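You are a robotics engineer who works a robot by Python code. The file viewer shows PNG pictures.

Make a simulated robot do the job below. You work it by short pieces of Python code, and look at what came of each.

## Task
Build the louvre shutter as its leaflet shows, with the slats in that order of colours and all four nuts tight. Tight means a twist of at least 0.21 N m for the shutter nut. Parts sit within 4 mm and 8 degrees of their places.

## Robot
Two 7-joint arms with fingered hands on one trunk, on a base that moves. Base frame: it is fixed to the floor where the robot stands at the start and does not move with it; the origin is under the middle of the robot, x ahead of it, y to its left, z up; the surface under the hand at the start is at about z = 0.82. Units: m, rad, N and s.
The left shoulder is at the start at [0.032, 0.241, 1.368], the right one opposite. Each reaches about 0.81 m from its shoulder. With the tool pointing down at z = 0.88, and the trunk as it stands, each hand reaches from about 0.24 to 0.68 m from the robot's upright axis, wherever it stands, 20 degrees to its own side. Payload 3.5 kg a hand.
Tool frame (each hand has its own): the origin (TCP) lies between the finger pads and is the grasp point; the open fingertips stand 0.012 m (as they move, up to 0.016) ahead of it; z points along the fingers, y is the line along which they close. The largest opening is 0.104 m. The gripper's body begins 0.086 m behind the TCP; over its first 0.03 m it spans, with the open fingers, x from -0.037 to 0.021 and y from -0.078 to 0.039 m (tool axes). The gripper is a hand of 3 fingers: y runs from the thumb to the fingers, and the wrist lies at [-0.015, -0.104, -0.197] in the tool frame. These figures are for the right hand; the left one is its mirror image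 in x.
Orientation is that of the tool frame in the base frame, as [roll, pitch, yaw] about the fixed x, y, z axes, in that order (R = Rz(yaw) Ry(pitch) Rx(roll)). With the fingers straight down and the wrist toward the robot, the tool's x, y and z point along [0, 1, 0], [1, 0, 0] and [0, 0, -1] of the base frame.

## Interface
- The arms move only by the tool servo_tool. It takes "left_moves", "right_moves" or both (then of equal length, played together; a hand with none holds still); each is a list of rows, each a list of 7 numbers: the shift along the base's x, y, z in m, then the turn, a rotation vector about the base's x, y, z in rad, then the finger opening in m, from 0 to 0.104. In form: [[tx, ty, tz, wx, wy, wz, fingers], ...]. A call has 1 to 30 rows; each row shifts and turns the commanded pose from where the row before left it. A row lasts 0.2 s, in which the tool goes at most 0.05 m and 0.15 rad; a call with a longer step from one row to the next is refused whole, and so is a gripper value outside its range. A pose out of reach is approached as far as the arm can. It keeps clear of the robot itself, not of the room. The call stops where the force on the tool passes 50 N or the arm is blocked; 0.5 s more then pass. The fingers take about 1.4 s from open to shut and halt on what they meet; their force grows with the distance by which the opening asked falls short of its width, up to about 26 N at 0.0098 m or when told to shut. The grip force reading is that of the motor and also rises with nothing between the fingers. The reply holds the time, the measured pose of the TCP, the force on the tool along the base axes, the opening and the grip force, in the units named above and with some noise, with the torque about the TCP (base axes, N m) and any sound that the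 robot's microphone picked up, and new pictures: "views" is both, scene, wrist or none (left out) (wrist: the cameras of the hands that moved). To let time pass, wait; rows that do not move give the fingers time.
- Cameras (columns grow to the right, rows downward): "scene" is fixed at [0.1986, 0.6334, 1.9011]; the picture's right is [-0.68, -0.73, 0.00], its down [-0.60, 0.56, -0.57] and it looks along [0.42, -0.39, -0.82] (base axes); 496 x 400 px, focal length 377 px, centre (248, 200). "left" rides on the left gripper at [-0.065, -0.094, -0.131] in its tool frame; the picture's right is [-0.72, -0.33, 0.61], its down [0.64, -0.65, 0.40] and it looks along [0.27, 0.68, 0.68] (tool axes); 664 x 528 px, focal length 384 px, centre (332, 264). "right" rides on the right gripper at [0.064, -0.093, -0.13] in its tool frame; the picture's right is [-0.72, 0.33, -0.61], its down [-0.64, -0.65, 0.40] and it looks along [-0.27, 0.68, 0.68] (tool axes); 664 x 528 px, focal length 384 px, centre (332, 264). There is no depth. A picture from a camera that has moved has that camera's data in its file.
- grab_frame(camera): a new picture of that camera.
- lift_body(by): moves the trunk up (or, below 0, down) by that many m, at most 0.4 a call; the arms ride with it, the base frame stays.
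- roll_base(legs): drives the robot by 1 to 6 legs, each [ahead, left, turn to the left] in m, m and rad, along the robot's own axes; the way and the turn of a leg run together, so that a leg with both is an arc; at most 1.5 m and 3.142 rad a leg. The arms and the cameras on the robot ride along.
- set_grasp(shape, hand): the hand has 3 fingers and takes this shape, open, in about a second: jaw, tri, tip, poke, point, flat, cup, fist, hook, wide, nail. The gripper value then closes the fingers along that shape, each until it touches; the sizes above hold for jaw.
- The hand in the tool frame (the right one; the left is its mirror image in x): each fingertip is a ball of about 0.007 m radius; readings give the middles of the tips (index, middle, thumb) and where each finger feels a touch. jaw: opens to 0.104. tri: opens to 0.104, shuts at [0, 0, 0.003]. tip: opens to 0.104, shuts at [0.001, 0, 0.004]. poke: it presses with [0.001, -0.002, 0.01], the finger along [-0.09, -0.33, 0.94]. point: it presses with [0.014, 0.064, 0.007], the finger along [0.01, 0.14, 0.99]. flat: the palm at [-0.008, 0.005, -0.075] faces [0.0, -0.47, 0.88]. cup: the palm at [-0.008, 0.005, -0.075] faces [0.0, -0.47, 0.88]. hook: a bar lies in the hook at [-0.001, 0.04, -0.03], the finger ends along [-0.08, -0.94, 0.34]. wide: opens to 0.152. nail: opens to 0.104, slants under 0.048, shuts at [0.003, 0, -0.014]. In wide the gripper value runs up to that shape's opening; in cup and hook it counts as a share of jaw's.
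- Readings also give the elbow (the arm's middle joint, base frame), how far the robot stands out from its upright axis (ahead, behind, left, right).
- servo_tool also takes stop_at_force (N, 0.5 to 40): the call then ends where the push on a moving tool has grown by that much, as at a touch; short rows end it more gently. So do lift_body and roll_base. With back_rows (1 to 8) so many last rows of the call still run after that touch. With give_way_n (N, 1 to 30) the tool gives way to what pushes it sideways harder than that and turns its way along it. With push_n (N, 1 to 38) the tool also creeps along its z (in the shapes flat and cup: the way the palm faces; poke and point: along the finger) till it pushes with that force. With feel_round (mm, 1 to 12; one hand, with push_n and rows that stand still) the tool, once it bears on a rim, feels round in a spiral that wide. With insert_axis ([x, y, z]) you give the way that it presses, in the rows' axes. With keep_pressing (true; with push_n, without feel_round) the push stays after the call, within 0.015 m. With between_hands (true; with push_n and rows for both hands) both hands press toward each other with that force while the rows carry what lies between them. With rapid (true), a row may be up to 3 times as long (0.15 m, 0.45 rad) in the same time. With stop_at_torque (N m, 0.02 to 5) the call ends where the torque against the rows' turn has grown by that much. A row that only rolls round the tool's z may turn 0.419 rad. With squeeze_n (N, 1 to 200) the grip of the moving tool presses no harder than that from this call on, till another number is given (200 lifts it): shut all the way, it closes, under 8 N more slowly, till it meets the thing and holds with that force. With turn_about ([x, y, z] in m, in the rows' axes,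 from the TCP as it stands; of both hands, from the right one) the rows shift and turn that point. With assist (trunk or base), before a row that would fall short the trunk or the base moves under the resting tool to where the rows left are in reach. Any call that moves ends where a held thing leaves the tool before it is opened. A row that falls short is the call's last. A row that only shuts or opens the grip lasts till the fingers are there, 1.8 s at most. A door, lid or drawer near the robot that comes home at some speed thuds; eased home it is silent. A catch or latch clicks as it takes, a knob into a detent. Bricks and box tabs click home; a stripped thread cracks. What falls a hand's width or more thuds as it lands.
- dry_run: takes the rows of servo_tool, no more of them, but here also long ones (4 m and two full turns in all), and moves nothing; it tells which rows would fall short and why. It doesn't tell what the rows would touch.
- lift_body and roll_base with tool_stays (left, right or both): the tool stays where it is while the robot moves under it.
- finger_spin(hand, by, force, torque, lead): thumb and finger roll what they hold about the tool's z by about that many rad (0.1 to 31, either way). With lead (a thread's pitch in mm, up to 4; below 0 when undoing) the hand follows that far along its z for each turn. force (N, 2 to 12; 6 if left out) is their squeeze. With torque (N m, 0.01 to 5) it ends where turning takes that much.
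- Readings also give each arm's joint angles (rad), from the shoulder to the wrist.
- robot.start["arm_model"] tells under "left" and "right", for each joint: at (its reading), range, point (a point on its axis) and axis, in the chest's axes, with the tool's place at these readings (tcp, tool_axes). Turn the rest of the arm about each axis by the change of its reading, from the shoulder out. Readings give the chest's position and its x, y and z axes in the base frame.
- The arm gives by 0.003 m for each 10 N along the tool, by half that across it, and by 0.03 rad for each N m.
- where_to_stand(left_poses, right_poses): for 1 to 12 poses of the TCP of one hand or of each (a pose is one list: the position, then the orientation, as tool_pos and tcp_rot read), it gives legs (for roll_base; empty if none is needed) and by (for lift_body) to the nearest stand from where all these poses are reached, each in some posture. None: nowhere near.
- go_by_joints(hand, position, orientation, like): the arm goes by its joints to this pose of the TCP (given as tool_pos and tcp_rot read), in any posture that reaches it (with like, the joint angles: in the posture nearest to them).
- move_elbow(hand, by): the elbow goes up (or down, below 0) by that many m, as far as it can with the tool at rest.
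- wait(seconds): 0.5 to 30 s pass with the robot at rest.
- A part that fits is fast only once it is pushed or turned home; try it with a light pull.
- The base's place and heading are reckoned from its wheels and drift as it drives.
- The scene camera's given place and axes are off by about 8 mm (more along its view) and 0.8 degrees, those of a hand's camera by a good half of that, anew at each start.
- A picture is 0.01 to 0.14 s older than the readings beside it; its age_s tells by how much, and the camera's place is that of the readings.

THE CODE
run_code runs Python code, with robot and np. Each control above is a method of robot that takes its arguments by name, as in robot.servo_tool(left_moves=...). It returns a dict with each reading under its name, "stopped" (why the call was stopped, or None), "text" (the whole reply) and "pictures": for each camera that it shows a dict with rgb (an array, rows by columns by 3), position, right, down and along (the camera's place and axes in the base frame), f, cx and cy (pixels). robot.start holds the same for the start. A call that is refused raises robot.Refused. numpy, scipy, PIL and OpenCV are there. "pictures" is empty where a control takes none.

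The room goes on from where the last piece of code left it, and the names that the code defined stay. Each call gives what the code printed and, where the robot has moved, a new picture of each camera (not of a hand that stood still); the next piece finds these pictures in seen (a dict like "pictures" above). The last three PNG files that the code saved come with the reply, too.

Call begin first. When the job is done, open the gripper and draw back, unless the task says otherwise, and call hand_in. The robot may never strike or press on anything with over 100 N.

Request:
begin()

```text
The code runs in /workdir/runs/start0.
t: 0.0
left_tool_pos: [0.3814, 0.15, 1.1056]
left_tcp_rot: [-3.141, 0.001, 1.569]
left_force: [0.9, -0.1, -0.2]
left_moment: [0.01, 0.03, 0.01]
left_gripper_width: 0.1039
left_finger_force: 0.1
left_shape: jaw
left_fingertips: [[-0.0061, 0.0583, 0.0032], [0.0114, 0.0584, 0.0041], [-0.0002, -0.0586, 0.0026]]
left_joint angles: [0.274, 0.075, -0.365, 2.4, -0.084, -1.995, 0.33]
left_elbow: [0.1309, 0.2541, 1.0812]
right_tool_pos: [0.494, -0.2497, 1.0574]
right_tcp_rot: [-3.141, 0.001, 1.572]
right_force: [0.2, 0.4, -0.2]
right_moment: [0.01, -0.01, -0.01]
right_gripper_width: 0.1034
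right_finger_force: 0.0
right_shape: jaw
right_fingertips: [[0.0058, 0.0581, 0.0032], [-0.0099, 0.0595, 0.0045], [0.0, -0.0595, 0.0014]]
right_joint angles: [0.4, 0.351, -0.192, 1.939, 0.274, -1.583, 0.295]
right_elbow: [0.16, -0.3371, 1.1151]
trunk travel left (down, up): [-0.463, 0.291]
robot x, y, heading: [0.0031, -0.0014, -0.0]
stands out: [0.57, 0.24, 0.316, 0.404]
chest position: [0.0118, 0.0013, 1.3686]
chest axes: [[0.9994, 0.0, -0.0342], [0.0, 1.0, 0.0], [0.0342, 0.0, 0.9994]]
at 0 s; pictures: scene, right, left
```

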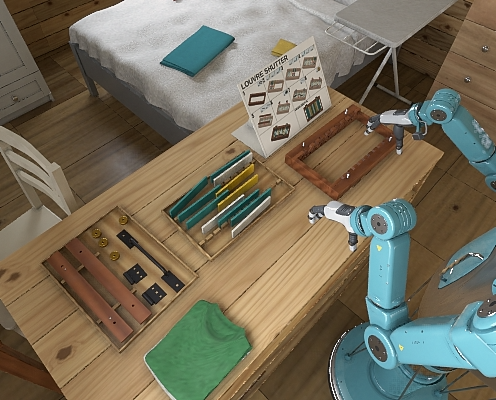

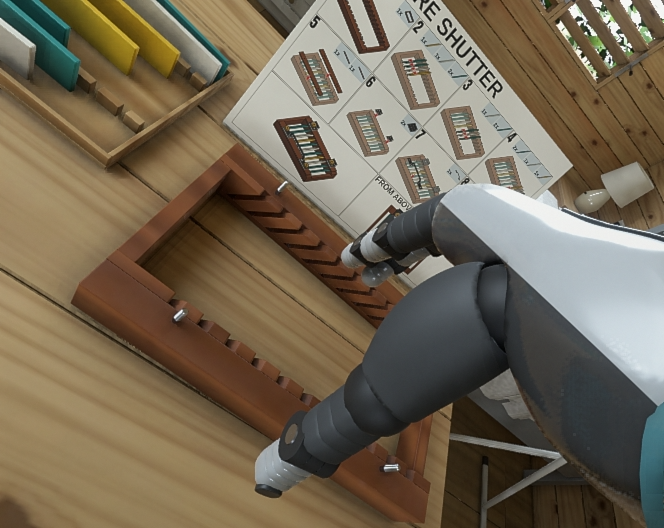

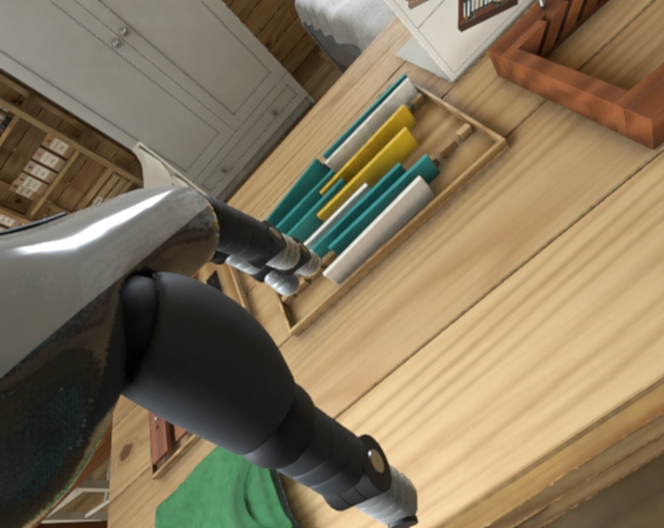

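```python
from PIL import Image
import json, time
print(robot.start.keys())
print(robot.start['arm_model'])
P=robot.start['pictures']
for k,v in P.items():
    print(k,{a:(b if a!='rgb' else b.shape) for a,b in v.items()})
def save(img,name,scale=1,box=None):
    im=Image.fromarray(img)
    if box: im=im.crop(box)
    if scale!=1: im=im.resize((int(im.width*scale),int(im.height*scale)),Image.LANCZOS)
    im.save(name)
save(P['scene']['rgb'],'a.png',3)
save(P['right']['rgb'],'b.png',3,(210,0,610,320))
import os; print(os.getcwd(), os.listdir('.'))
```

```text
dict_keys(['stopped', 'text', 't', 'left_tool_pos', 'left_tcp_rot', 'left_force', 'left_moment', 'left_gripper_width', 'left_finger_force', 'left_shape', 'left_fingertips', 'left_joint angles', 'left_elbow', 'right_tool_pos', 'right_tcp_rot', 'right_force', 'right_moment', 'right_gripper_width', 'right_finger_force', 'right_shape', 'right_fingertips', 'right_joint angles', 'right_elbow', 'trunk travel left (down, up)', 'robot x, y, heading', 'stands out', 'chest position', 'chest axes', 'pictures', 'arm_model'])
{'left': {'at': [0.27454, 0.07487, -0.3653, 2.40018, -0.08447, -1.99456, 0.33039], 'range': [[-1.15192, 2.96706], [-0.40143, 2.56563], [-2.56563, 2.56563], [0.03491, 2.51327], [-2.86234, 2.86234], [-2.00713, 2.00713], [-3.00197, 3.00197]], 'point': [[0.02, 0.1735, 0.0], [0.02, 0.2405, 0.0], [0.0445, 0.2473, -0.0868], [0.1276, 0.2529, -0.2829], [0.1888, 0.2204, -0.22], [0.2669, 0.1644, -0.0569], [0.3015, 0.1644, -0.0997]], 'axis': [[0.0, -1.0, 0.0], [0.9625, 0.0, 0.2712], [-0.2704, -0.0749, 0.9598], [-0.3249, -0.9314, -0.1642], [-0.4126, 0.2958, -0.8615], [-0.2519, -0.946, -0.2041], [-0.6283, -0.0006, 0.778]], 'slides': [False, False, False, False, False, False, False], 'tcp': [0.3779, 0.1494, -0.2505], 'tool_axes':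 [[-0.0004, 1.0, 0.0004], [0.9994, 0.0004, 0.0335], [0.0335, 0.0004, -0.9994]]}, 'right': {'at': [0.39985, 0.35046, -0.19181, 1.93854, 0.27471, -1.58336, 0.29444], 'range': [[-1.15192, 2.96706], [-0.40143, 2.56563], [-2.56563, 2.56563], [0.03491, 2.51327], [-2.86234, 2.86234], [-2.00713, 2.00713], [-3.00197, 3.00197]], 'point': [[0.02, -0.1735, 0.0], [0.02, -0.2405, 0.0], [0.0531, -0.2716, -0.0783], [0.157, -0.3389, -0.2517], [0.242, -0.3204, -0.2171], [0.3813, -0.2654, -0.1014], [0.4159, -0.2654, -0.1441]], 'axis': [[0.0, -1.0, 0.0], [-0.9211, 0.0, -0.3892], [0.3656, -0.3433, -0.8651], [0.0444, -0.922, 0.3847], [0.7362, 0.2905, 0.6113], [0.2259, -0.9569, 0.1827], [0.6287, 0.0, -0.7776]], 'slides': [False, False, False, False, False, False, False], 'tcp': [0.4924, -0.2503, -0.2949], 'tool_axes': [[-0.0003, 1.0, -0.0003], [0.9994, 0.0003, 0.0341], [0.0341, -0.0003, -0.9994]]}}
scene {'position': array([0.1986, 0.6334, 1.9011]), 'right': array([-0.6802, -0.733 ,  0.    ]), 'down': array([-0.6033,  0.5599, -0.5679]), 'along': array([ 0.4163, -0.3863, -0.8231]), 'f': 376.7, 'cx': 248.0, 'cy': 200.0, 'age_s': 0.048, 'rgb': (400, 496, 3)}
right {'position': array([ 0.399 , -0.1862,  1.1895]), 'right': array([ 0.3265, -0.7183,  0.6144]), 'down': array([-0.6524, -0.6416, -0.4033]), 'along': array([ 0.6838, -0.2692, -0.6781]), 'f': 383.6, 'cx': 332.0, 'cy': 264.0, 'age_s': 0.027, 'rgb': (528, 664, 3)}
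left {'position': array([0.2866, 0.0819, 1.2359]), 'right': array([-0.3276, -0.7197, -0.6122]), 'down': array([-0.6527,  0.6409, -0.4041]), 'along': array([ 0.6831,  0.2672, -0.6797]), 'f': 383.6, 'cx': 332.0, 'cy': 264.0, 'age_s': 0.04, 'rgb': (528, 664, 3)}
/workdir/runs/start0 ['now.json', '.link', '.new', 'a.png', '.mark', '.shown', 'printed.txt', 'pics', 'b.png']
at 0 s; pictures: a.png, b.png
```

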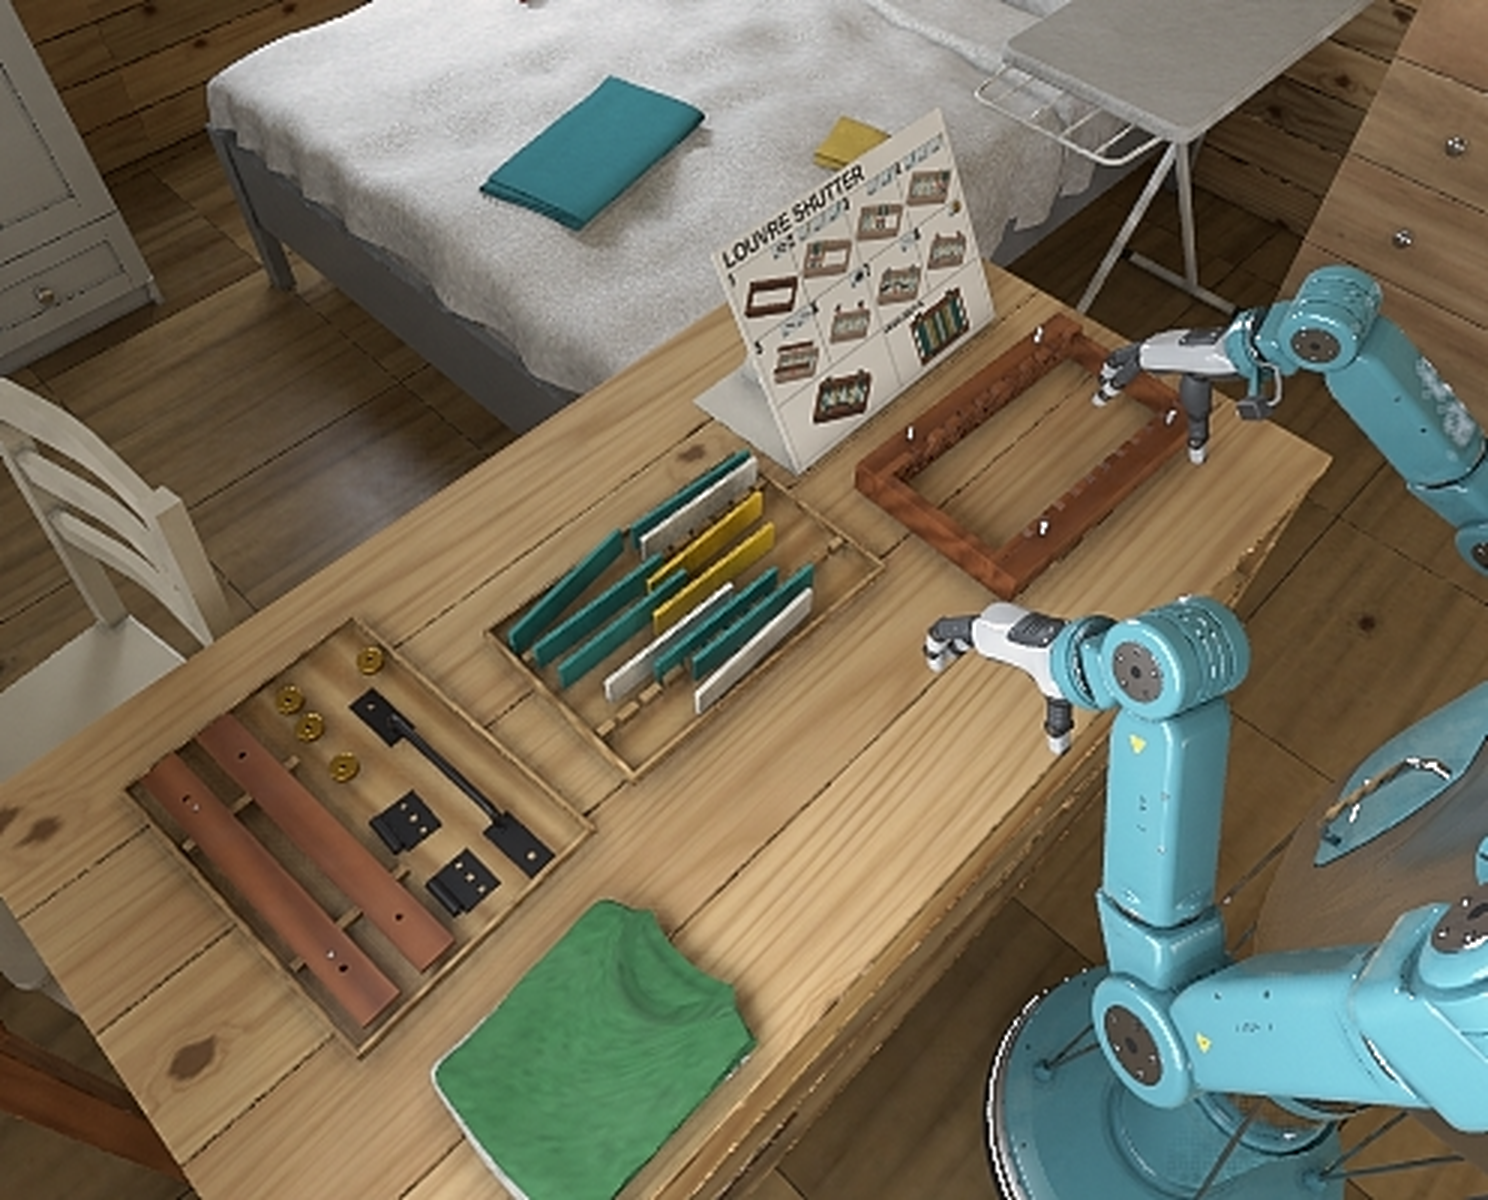

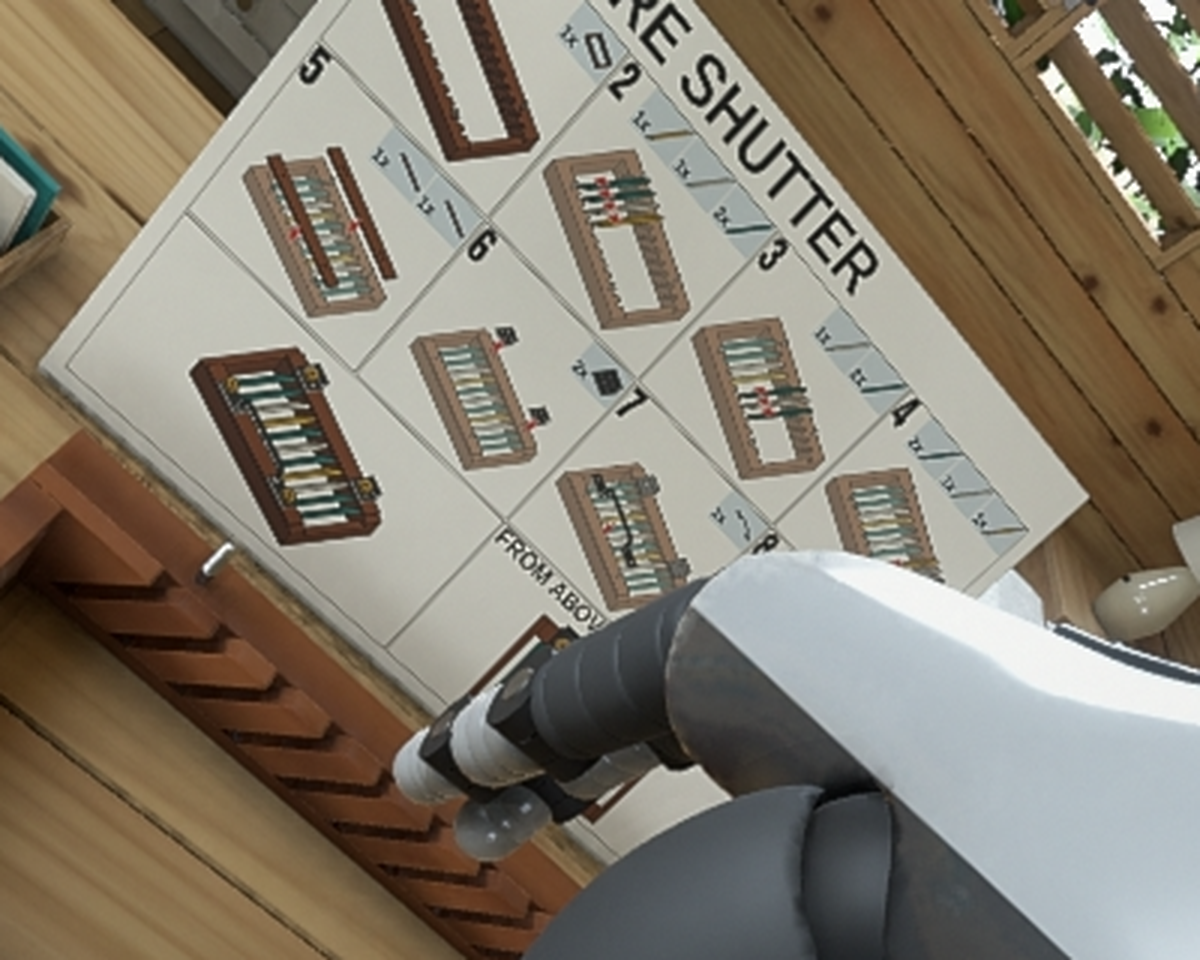

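```python
lib = r'''
import numpy as np, cv2, pickle
from PIL import Image, ImageDraw
from scipy.spatial.transform import Rotation as Rot
np.set_printoptions(precision=4, suppress=True, linewidth=150)
def A(*a): return np.array(a,float) if len(a)>1 else np.array(a[0],float)
def unit(v): v=np.array(v,float); return v/np.linalg.norm(v)
def rpy2R(r): return Rot.from_euler('xyz',r).as_matrix()
def R2rpy(R): return Rot.from_matrix(R).as_euler('xyz')
def rv(v): return Rot.from_rotvec(np.array(v,float)).as_matrix()
def Rz(d): return rv([0,0,np.radians(d)])
def Ry(d): return rv([0,np.radians(d),0])
def Rx(d): return rv([np.radians(d),0,0])
RD=np.array([[0,1,0],[1,0,0],[0,0,-1.]])
def ray(c,u,v):
    d=c['along']+c['right']*(u-c['cx'])/c['f']+c['down']*(v-c['cy'])/c['f']
    return np.array(c['position']),d/np.linalg.norm(d)
def onz(c,u,v,z):
    o,d=ray(c,u,v); return o+d*(z-o[2])/d[2]
def onplane(c,u,v,p0,n):
    o,d=ray(c,u,v); return o+d*np.dot(np.array(p0)-o,n)/np.dot(d,n)
def proj(c,p):
    q=np.array(p,float)-c['position']; z=q@c['along']
    return np.stack([c['cx']+c['f']*(q@c['right'])/z, c['cy']+c['f']*(q@c['down'])/z],-1)
def tri(obs):
    M=np.zeros((3,3)); b=np.zeros(3)
    for c,u,v in obs:
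        o,d=ray(c,u,v); Q=np.eye(3)-np.outer(d,d); M+=Q; b+=Q@o
    p=np.linalg.solve(M,b)
    return p,[np.round(proj(c,p)-A(u,v),1) for c,u,v in obs]
def save(img,name,scale=1,box=None):
    if isinstance(img,dict): img=img['rgb']
    im=Image.fromarray(np.ascontiguousarray(img))
    if box is not None: im=im.crop(tuple(int(x) for x in box))
    if scale!=1: im=im.resize((int(im.width*scale),int(im.height*scale)),Image.BICUBIC)
    im.save(name); return im
def warp(c,p0,eu,ev,w,h,res):
    # picture of the plane p0+ i*eu + j*ev ; pixel (col i,row j)
    W=int(round(w/res));H=int(round(h/res))
    I,J=np.meshgrid((np.arange(W)+.5)*res,(np.arange(H)+.5)*res)
    Pt=np.array(p0)+I[...,None]*np.array(eu)+J[...,None]*np.array(ev)
    uv=proj(c,Pt).astype(np.float32)-0.5
    bad=((Pt-c['position'])@c['along'])<=0.001
    uv[bad]=-100
    return cv2.remap(np.ascontiguousarray(c['rgb']),uv[...,0],uv[...,1],cv2.INTER_CUBIC)
def top(c,z,x0,x1,y0,y1,res=0.0005,name=None,grid=0.02,gain=1.0,pts=()):
    # top view: up=+x, left=+y
    im=warp(c,[x1,y1,z],[0,-1,0],[-1,0,0],y1-y0,x1-x0,res)
    if gain!=1: im=(255*(im/255.)**(1/gain)).astype(np.uint8)
    im=Image.fromarray(im); d=ImageDraw.Draw(im)
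    if grid:
        xs=np.arange(np.ceil(x0/grid-1e-6),np.floor(x1/grid+1e-6)+1)*grid; ys=np.arange(np.ceil(y0/grid-1e-6),np.floor(y1/grid+1e-6)+1)*grid
        for x in xs:
            d.text((1,(x1-x)/res-5),'%.3f'%x,fill=(255,255,0))
            for y in ys:
                a,b=(y1-y)/res-.5,(x1-x)/res-.5; d.line([a-2,b,a+2,b],fill=(0,255,255)); d.line([a,b-2,a,b+2],fill=(0,255,255))
        for y in ys: d.text(((y1-y)/res-14,1),'%.3f'%y,fill=(255,255,0))
    for p in pts:
        a,b=(y1-p[1])/res-.5,(x1-p[0])/res-.5; d.ellipse([a-3,b-3,a+3,b+3],outline=(255,0,255))
    if name: im.save(name)
    return im
def zoom(c,box,scale,name=None,step=20,gain=1.0,pts=(),lines=()):
    box=[int(b) for b in box]
    img=c['rgb']
    if gain!=1: img=(255*(img/255.)**(1/gain)).astype(np.uint8)
    im=Image.fromarray(np.ascontiguousarray(img)).crop(box); im=im.resize((int(im.width*scale),int(im.height*scale)),Image.BICUBIC); d=ImageDraw.Draw(im)
    if step:
      for u in range((box[0]//step+1)*step,box[2],step):
        d.text(((u-box[0])*scale-8,1),str(u),fill=(255,255,0))
        for v in range((box[1]//step+1)*step,box[3],step):
            a,b=(u-box[0])*scale-.5,(v-box[1])*scale-.5; d.line([a-2,b,a+2,b],fill=(0,255,255)); d.line([a,b-2,a,b+2],fill=(0,255,255))
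      for v in range((box[1]//step+1)*step,box[3],step): d.text((1,(v-box[1])*scale-5),str(v),fill=(255,255,0))
    for p in pts:
        u,v=proj(c,p) if len(p)==3 else p; a,b=(u-box[0])*scale-.5,(v-box[1])*scale-.5; d.ellipse([a-3,b-3,a+3,b+3],outline=(255,0,255))
    for p,q in lines:
        a=(proj(c,p)-box[:2])*scale-.5; b=(proj(c,q)-box[:2])*scale-.5; d.line([*a,*b],fill=(0,255,0))
    if name: im.save(name)
    return im
'''
open('lib.py','w').write(lib); exec(lib)
S0=P['scene']; 
top(S0,0.82,0.25,1.05,-0.6,0.9,0.001,'a.png',0.1)
for n,(u,v) in dict(leafL=(797/3,472/3),leafR=(997/3,318/3)).items(): print(n,onz(S0,u,v,0.82))
print(tri([(S0,797/3,472/3),(P['right'],223,123),(P['left'],453,81)]))
print(tri([(S0,943/3,108/3),(P['right'],573,165)]))
print(tri([(S0,1044/3,521/3),(P['right'],184,312)]))
print(tri([(S0,1172/3,411/3),(P['right'],398,468)]))
print(tri([(S0,911/3,427/3),(P['right'],286,183)]))
```

```text
leafL [ 0.8436 -0.0563  0.82  ]
leafR [ 0.8564 -0.4615  0.82  ]
(array([ 0.8709, -0.0878,  0.7855]), [array([ 0.5, -2.2]), array([-1.9,  1. ]), array([-1. ,  3.9])])
(array([ 1.0152, -0.4943,  1.0681]), [array([ 3.6, -3.8]), array([-13.5,  -2.6])])
(array([ 0.5772, -0.2133,  0.8305]), [array([0.1, 0.3]), array([ 0.9, -0.8])])
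(array([ 0.6315, -0.6229,  0.7071]), [array([ 0.5, -2.5]), array([-6.7,  1.3])])
(array([ 0.791 , -0.2064,  0.8462]), [array([-0. , -2.1]), array([-5.8,  2. ])])
at 0 s; pictures: a.png
```

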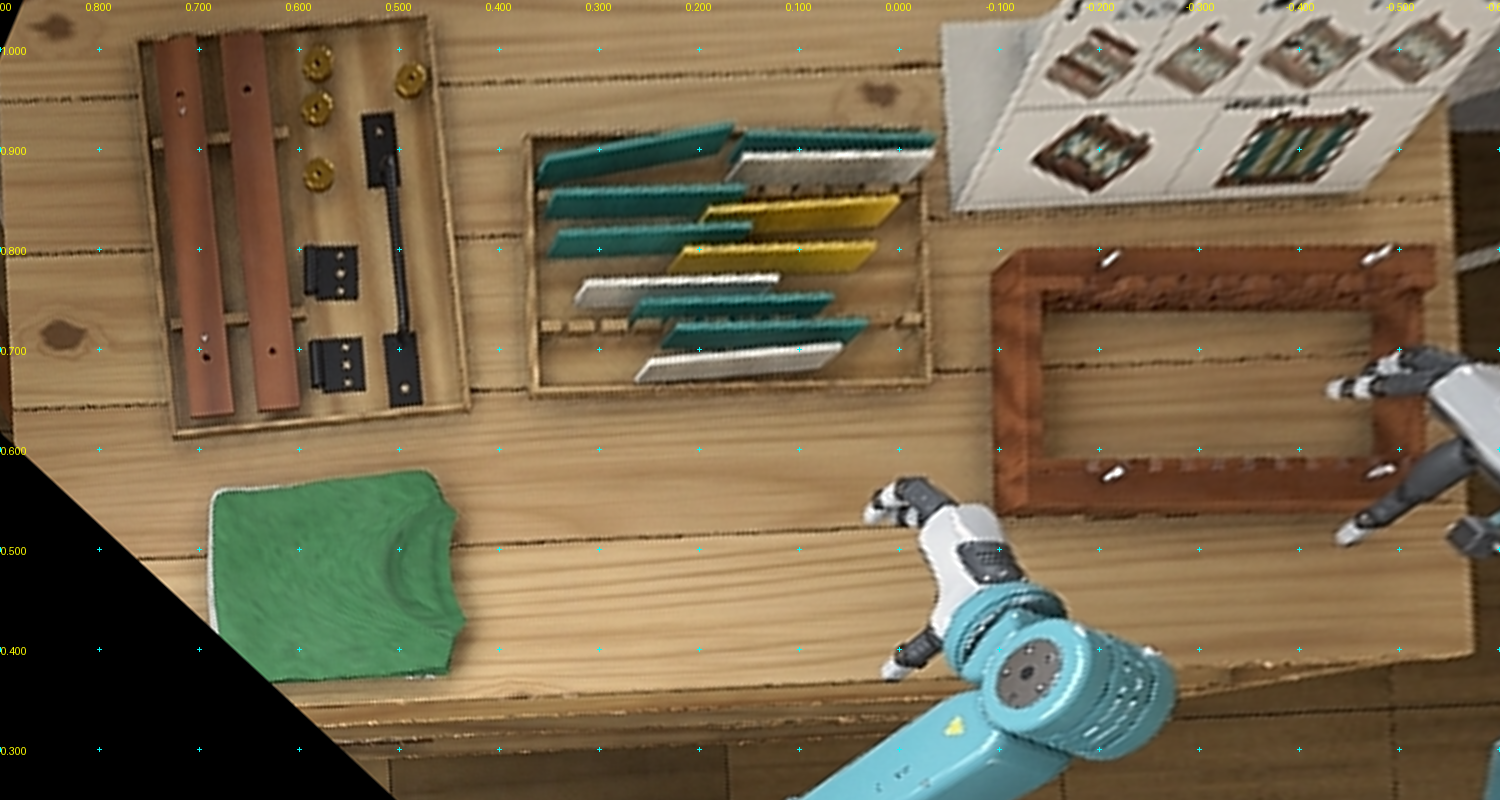

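```python
lib2 = r'''
class St: pass
if 'G' not in globals():
    G=St(); G.r=robot.start; G.grip={'left':0.104,'right':0.104}; G.shots={}
def upd(r):
    if 'left_tool_pos' in r: G.r=r
    return r
def pos(h): return A(G.r[h+'_tool_pos'])
def ori(h): return rpy2R(G.r[h+'_tcp_rot'])
def info(h,r=None):
    r=r or G.r
    print(h[0].upper(),'t',r['t'],'p',r[h+'_tool_pos'],'rpy',np.round(np.degrees(r[h+'_tcp_rot']),1),'F',r[h+'_force'],'M',r[h+'_moment'],'w',r[h+'_gripper_width'],'gf',r[h+'_finger_force'],'STOP:'+str(r['stopped']) if r['stopped'] else '')
def extra(r=None):
    r=r or G.r
    skip=('t:','left_tool','right_tool','left_tcp','right_tcp','left_force:','right_force:','left_moment','right_moment','left_gripper','right_gripper','left_finger_f','right_finger_f','left_shape','right_shape','left_fingertips','right_fingertips','left_joint','right_joint','left_elbow','right_elbow','trunk travel','robot x','stands out','chest ')
    for l in r['text'].split('\n'):
        if l.strip() and not l.startswith(skip): print('   |',l)
def body():
    r=G.r; print('base',r['robot x, y, heading'],'chest',r['chest position'],'lean',round(np.degrees(np.arcsin(-r['chest axes'][0][2])),1),'travel',r['trunk travel left (down, up)'],'out',r['stands out'])
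def mkrows(p0,R0,p1,R1,g,step=0.04,astep=0.12,n=None):
    d=A(p1)-p0; w=Rot.from_matrix(R1@R0.T).as_rotvec()
    if n is None: n=int(max(1,np.ceil(np.linalg.norm(d)/step-1e-9),np.ceil(np.linalg.norm(w)/astep-1e-9)))
    return [[*map(float,d/n),*map(float,w/n),float(g)] for _ in range(n)]
def servo(h,rows,quiet=False,**kw):
    kw.setdefault('views','none')
    for i in range(0,len(rows),30):
        r=upd(robot.servo_tool(**{h+'_moves':[[float(x) for x in q] for q in rows[i:i+30]]},**kw))
        if r['stopped']: break
    G.grip[h]=rows[-1][6]
    if not quiet or r['stopped']: info(h); extra()
    return r
def move(h,p=None,R=None,g=None,step=0.04,astep=0.12,quiet=False,**kw):
    p0,R0=pos(h),ori(h)
    rows=mkrows(p0,R0,p0 if p is None else p,R0 if R is None else R,G.grip[h] if g is None else g,step,astep)
    return servo(h,rows,quiet,**kw)
def shift(h,d,w=(0,0,0),g=None,step=0.04,astep=0.12,quiet=False,**kw):
    rows=mkrows(np.zeros(3),np.eye(3),d,rv(w),G.grip[h] if g is None else g,step,astep)
    return servo(h,rows,quiet,**kw)
def grip(h,g,n=1,**kw): return servo(h,[[0,0,0,0,0,0,g]]*n,**kw)
def dry(h,way):
    p0,R0=pos(h),ori(h); rows=[]
    for p,R in way:
        rows+=mkrows(p0,R0,p,R,G.grip[h],n=3); p0,R0=A(p),R
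    r=robot.dry_run(**{h+'_moves':rows}); print(r['text']); return r
def snap(cam,key=None):
    r=robot.grab_frame(camera=cam); upd(r); c=r['pictures'][cam]
    if key: G.shots[key]=c
    return c
def pose6(p,R): return [float(x) for x in list(p)+list(R2rpy(R))]
'''
open('lib2.py','w').write(lib2); exec(lib2)
R=Ry(-12)@RD
dry('right',[([0.53,-0.33,1.13],R)])
move('right',[0.53,-0.33,1.13],R)
c=snap('right','leaf1'); print(G.r['text']); print(c['position'])
```

```text
every row is in reach
right fingertips at the last pose, as now bent (base frame): [[0.588, -0.325, 1.139], [0.589, -0.342, 1.138], [0.473, -0.331, 1.116]]
R t 1.2 p [0.5298, -0.3328, 1.1328] rpy [167.9   0.   90.1] F [0.0, 0.4, 0.0] M [-0.01, 0.0, 0.02] w 0.1034 gf 0.1 
   | right joints allow a turn about the tool's z of: [3.491, -3.316]
t: 1.2
left_tool_pos: [0.3814, 0.1503, 1.1055]
left_tcp_rot: [-3.141, 0.001, 1.569]
left_force: [-0.4, 0.8, -0.1]
left_moment: [0.01, -0.02, -0.01]
left_gripper_width: 0.1039
left_finger_force: 0.1
left_shape: jaw
left_fingertips: [[-0.0061, 0.0583, 0.0032], [0.0114, 0.0584, 0.0041], [-0.0002, -0.0586, 0.0026]]
left_joint angles: [0.274, 0.075, -0.365, 2.4, -0.084, -1.995, 0.33]
left_elbow: [0.1309, 0.2541, 1.0812]
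right_tool_pos: [0.5298, -0.3328, 1.1328]
right_tcp_rot: [2.931, 0.0, 1.573]
right_force: [0.0, 0.4, 0.0]
right_moment: [-0.01, 0.0, 0.02]
right_gripper_width: 0.1034
right_finger_force: 0.1
right_shape: jaw
right_fingertips: [[0.0058, 0.0581, 0.0032], [-0.0099, 0.0595, 0.0045], [0.0, -0.0595, 0.0014]]
right_joint angles: [0.443, 0.487, 0.0, 1.941, 0.438, -1.454, 0.168]
right_elbow: [0.1655, -0.3833, 1.1351]
right joints allow a turn about the tool's z of: [3.491, -3.316]
trunk travel left (down, up): [-0.463, 0.291]
robot x, y, heading: [0.0031, -0.0014, -0.0]
stands out: [0.601, 0.24, 0.317, 0.447]
chest position: [0.0118, 0.0016, 1.3686]
chest axes: [[0.9994, 0.0, -0.0342], [0.0, 1.0, -0.0002], [0.0342, 0.0002, 0.9994]]
[ 0.4102 -0.2667  1.239 ]
at 1 s; pictures: scene, right
```

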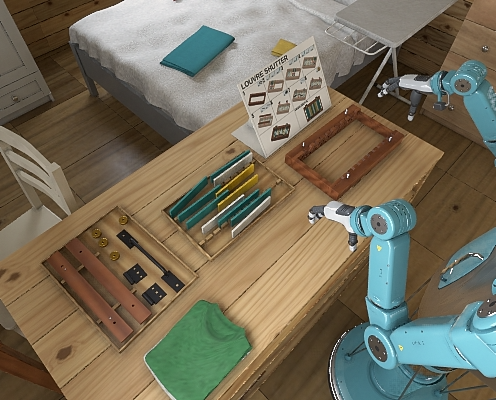

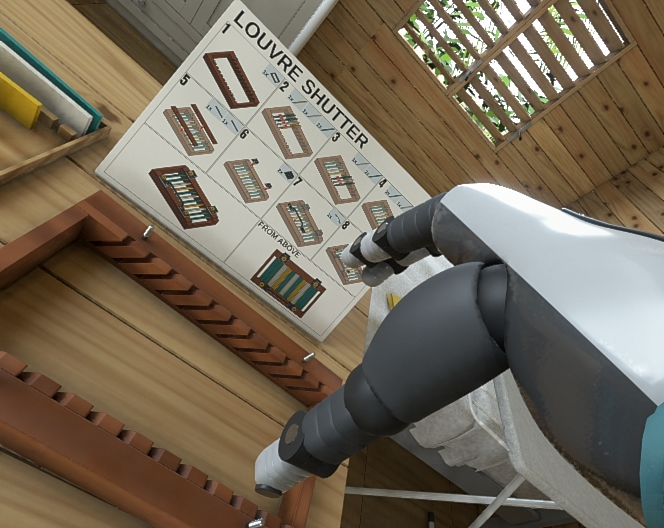

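```python
R=Ry(-8)@RD
r=dry('right',[([0.68,-0.39,1.05],R)])
move('right',[0.68,-0.39,1.05],R)
c=snap('right','leaf2'); body()
save(c,'a.png',2)
```

```text
every row is in reach
right fingertips at the last pose, as now bent (base frame): [[0.739, -0.382, 1.052], [0.74, -0.399, 1.051], [0.623, -0.388, 1.037]]
R t 2.7 p [0.6813, -0.3875, 1.048] rpy [172.1  -0.2  90. ] F [-0.2, 0.4, 0.3] M [0.01, 0.03, 0.01] w 0.1033 gf 0.1 
   | right joints allow a turn about the tool's z of: [1.047, -0.349]
base [0.0031, -0.0014, -0.0] chest [0.0119, 0.0014, 1.3686] lean 2.0 travel [-0.463, 0.291] out [0.754, 0.24, 0.317, 0.446]
at 3 s; pictures: scene, right, a.png
```

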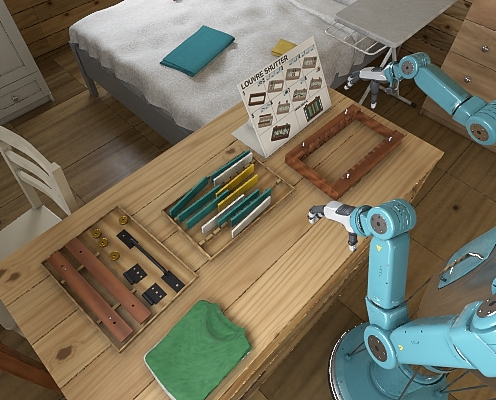

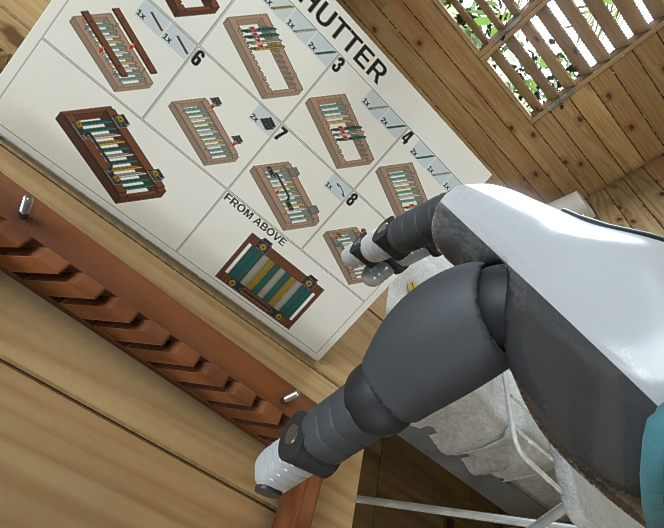

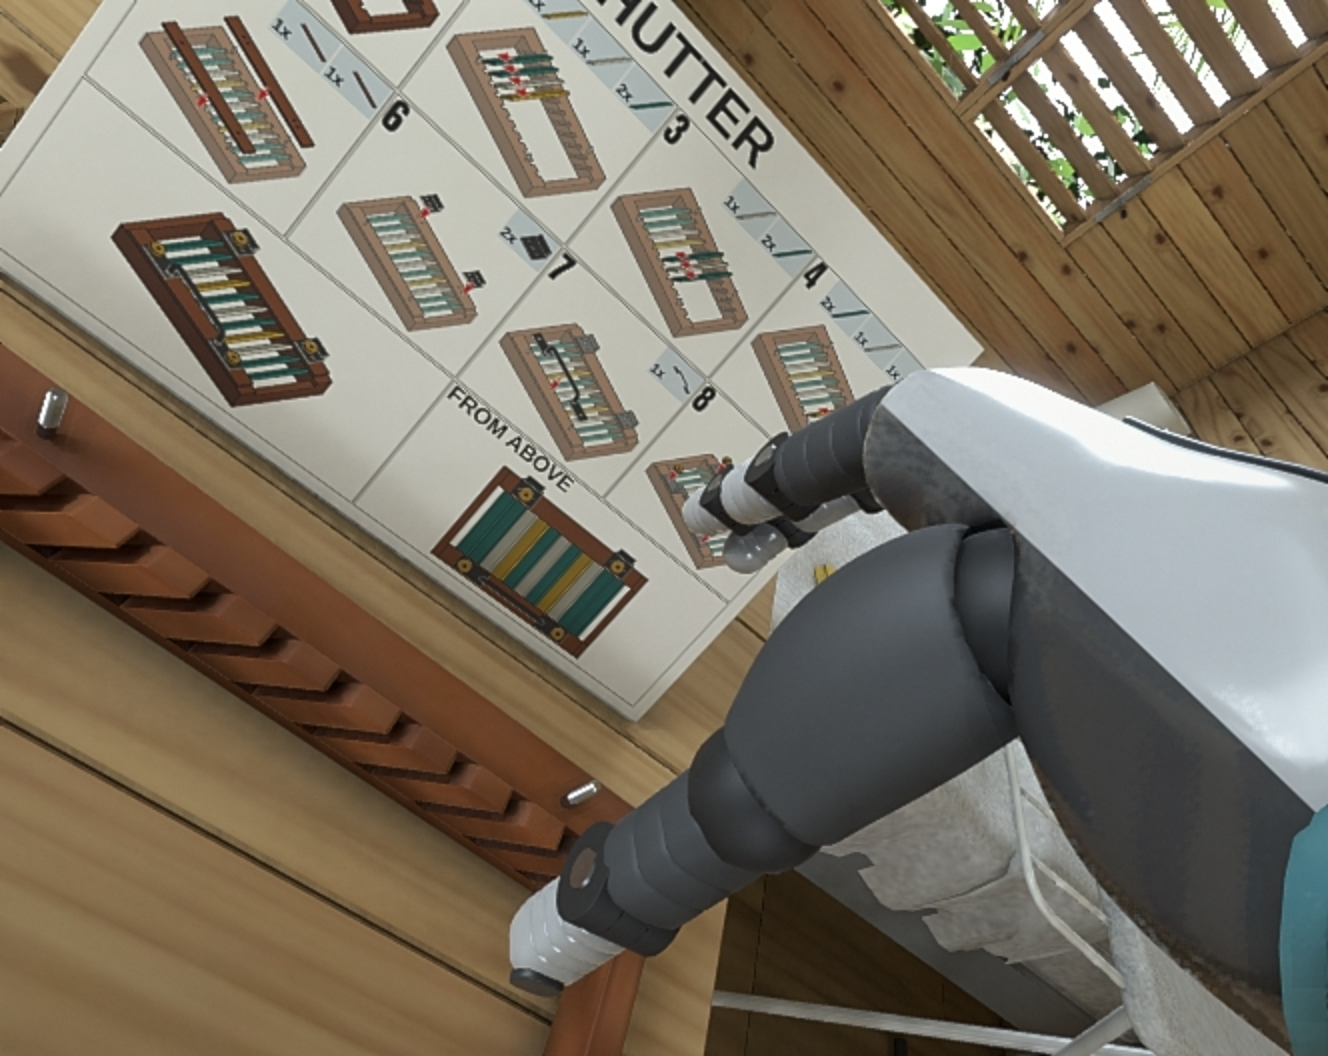

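```python
L1,L2=G.shots['leaf1'],G.shots['leaf2']; R0c=P['right']
bl=tri([(L1,95,172),(R0c,223,123),(P['left'],453,81)]);br=tri([(L1,320,343),(L2,317,361),(S0,997/3,318/3)]);tr=tri([(L2,491,178),(R0c,573,165)])
print(bl,br,tr)
print(tri([(L1,151,228),(R0c,286,183),(L2,29,197)]), tri([(L1,313,354),(L2,297,394)]))
eu=unit(br[0]-bl[0]); ev=br[0]-tr[0]; ev-=eu*(ev@eu); H=np.linalg.norm(ev); ev=unit(ev); print(eu,ev,H,np.linalg.norm(br[0]-bl[0]))
p0=bl[0]-ev*H
save(warp(L2,p0-0.01*eu-0.01*ev,eu,ev,0.44,H+0.02,0.0003),'a.png')
save(warp(L1,p0-0.01*eu-0.01*ev,eu,ev,0.44,H+0.02,0.0003),'b.png')
```

```text
(array([ 0.8611, -0.0894,  0.7983]), [array([0.6, 1.4]), array([-0.9, -1.2]), array([-0.1, -0.4])]) (array([ 0.9057, -0.5384,  0.7613]), [array([-4.6,  2.9]), array([-3.3,  0.1]), array([ 0.2, -3.3])]) (array([ 1.0083, -0.5065,  1.0795]), [array([ 1. , -1.2]), array([-0.9,  0.9])])
(array([ 0.7613, -0.2075,  0.8828]), [array([-0.4, -0.4]), array([ 0.4, -1.3]), array([0.2, 2.8])]) (array([ 0.7598, -0.4663,  0.8874]), [array([-0.3, -0.2]), array([0.4, 0.2])])
[ 0.0985 -0.9918 -0.0818] [-0.3228  0.0459 -0.9454] 0.33253896461951626 0.4527198238621169
at 3 s; pictures: a.png, b.png
```

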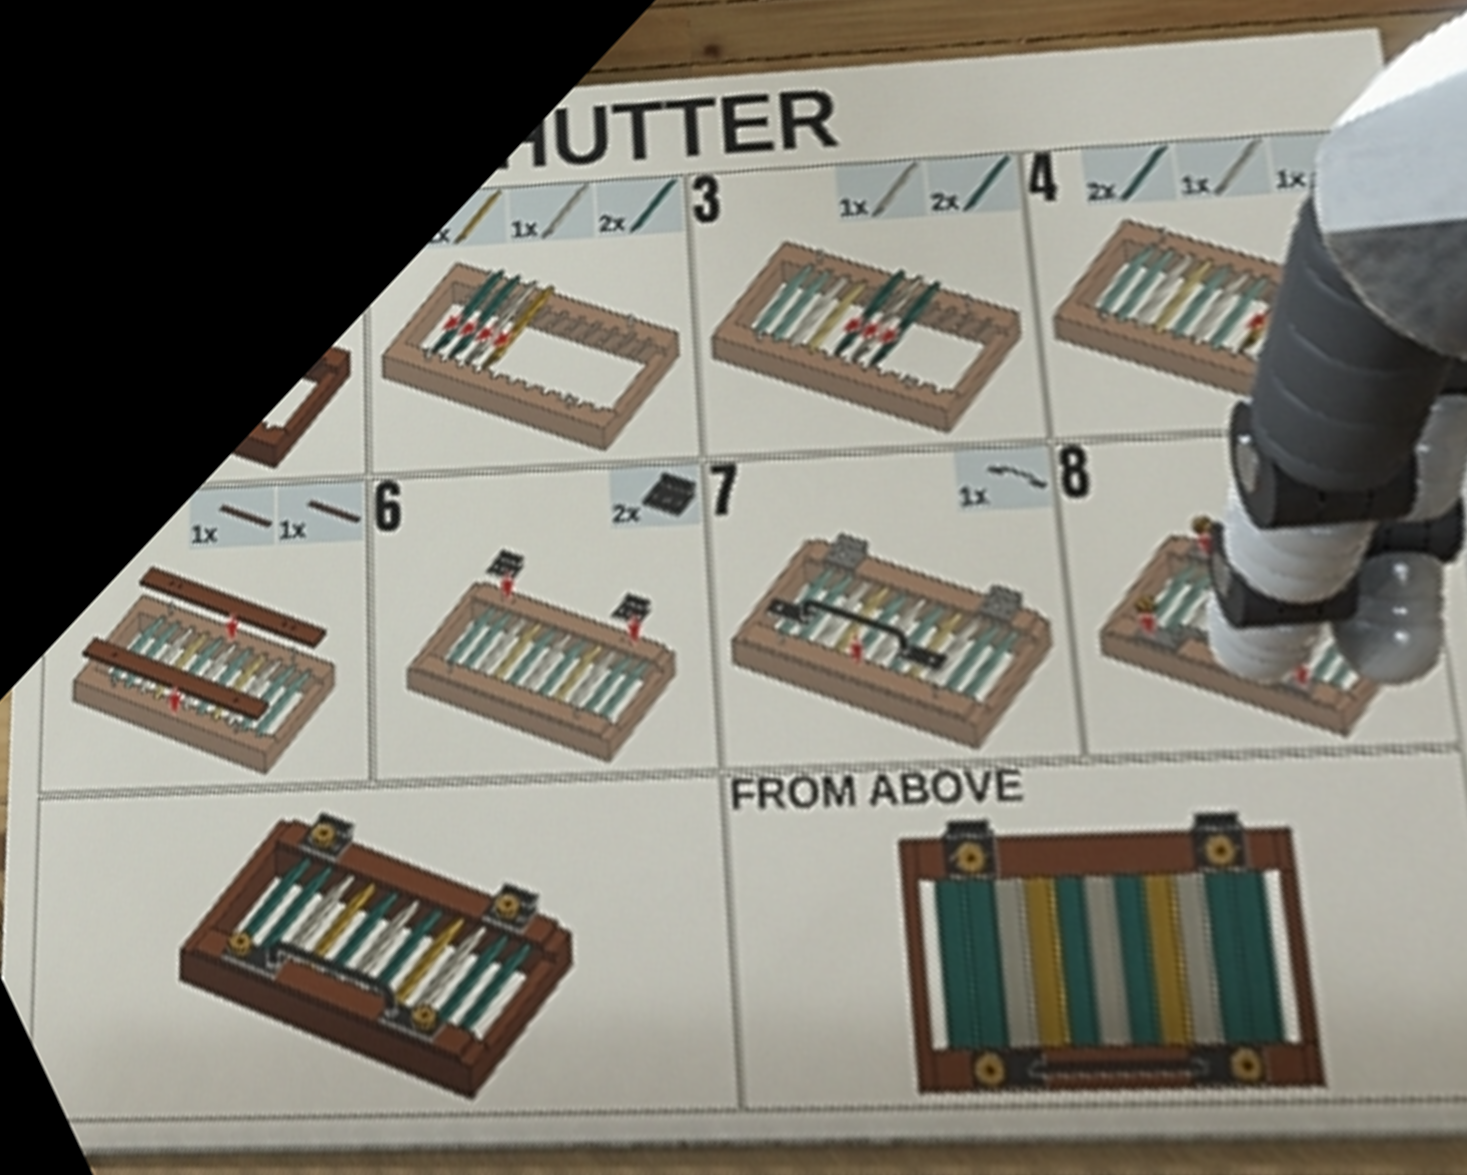

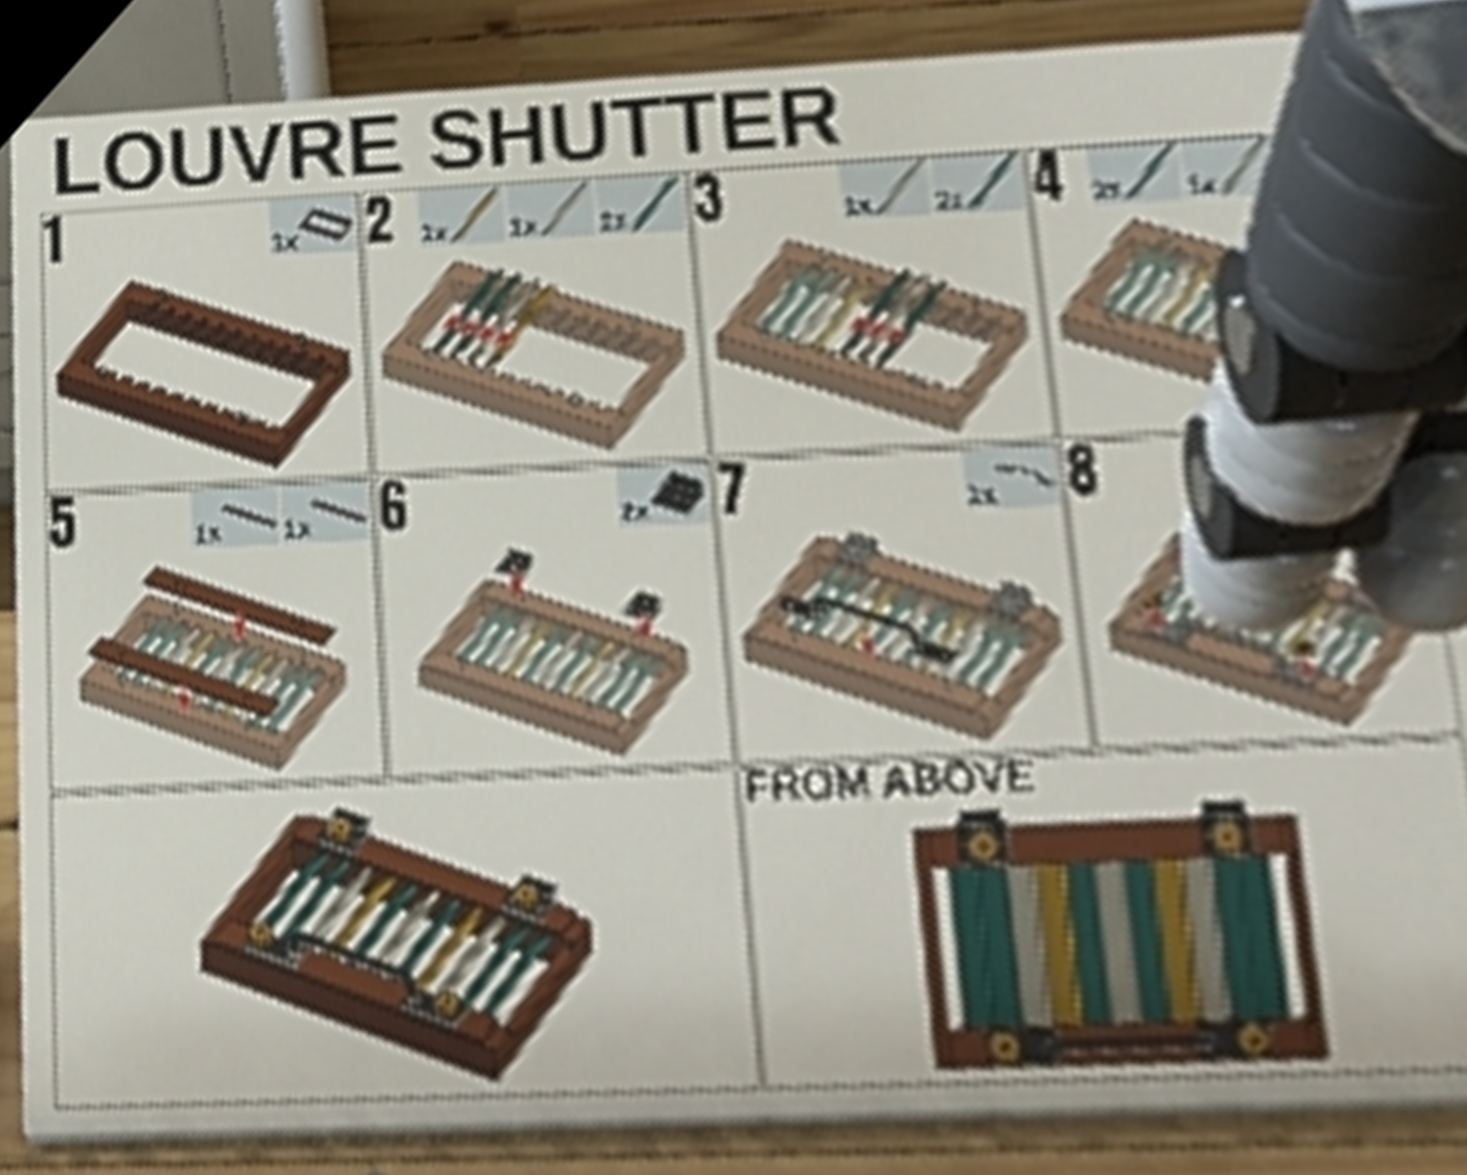

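```python
move('right',[0.67,-0.47,1.08],Rz(-8)@Ry(-8)@RD)
c=snap('right','leaf3')
move('right',[0.68,-0.25,1.08],Rz(0)@Ry(-14)@RD)
c2=snap('right','leaf4')
bl=A(0.845,-0.085,0.82); br=A(0.858,-0.485,0.82)
def hom(c,pts,name,W=1500,H=1200):
    M=cv2.getPerspectiveTransform(np.float32(pts),np.float32([[0,0],[W,0],[W,H],[0,H]]))
    save(cv2.warpPerspective(c['rgb'],M,(W,H),flags=cv2.INTER_CUBIC),name)
save(warp(c,p0-0.01*eu-0.01*ev+eu*0.1,eu,ev,0.38,H+0.02,0.0003),'a.png')
save(warp(c2,p0-0.01*eu-0.01*ev,eu,ev,0.34,H+0.02,0.00025),'b.png')
for h,ps in [('left',[[1.0,0.6,0.84]]),('left',[[0.9,0.3,0.85],[0.68,0.1,0.85]]),('right',[[0.9,0.1,0.85],[0.66,-0.45,0.87]])]:
    r=robot.where_to_stand(**{h+'_poses':[pose6(p,RD) for p in ps]}); print(r['text'])
```

```text
R t 3.7 p [0.6702, -0.4719, 1.0795] rpy [172.2   0.1  81.6] F [0.0, -0.5, 0.0] M [-0.01, 0.05, 0.0] w 0.1033 gf 0.1 
   | right joints allow a turn about the tool's z of: [1.047, -0.175]
R t 5.4 p [0.6768, -0.2473, 1.08] rpy [165.8   0.2  90.2] F [0.7, -0.8, 0.2] M [0.01, -0.02, -0.01] w 0.1033 gf 0.1 
   | right joints allow a turn about the tool's z of: [1.396, -1.047]
legs: [[0.15, 0.525, 0.0], [0.0, 0.0, -1.047]]
by: -0.3
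legs: [[0.15, 0.075, 0.0], [0.0, 0.0, -0.262]]
by: -0.3
legs: [[0.15, 0.075, 0.0], [0.0, 0.0, 0.524]]
by: -0.3
at 5 s; pictures: scene, right, a.png, b.png
```

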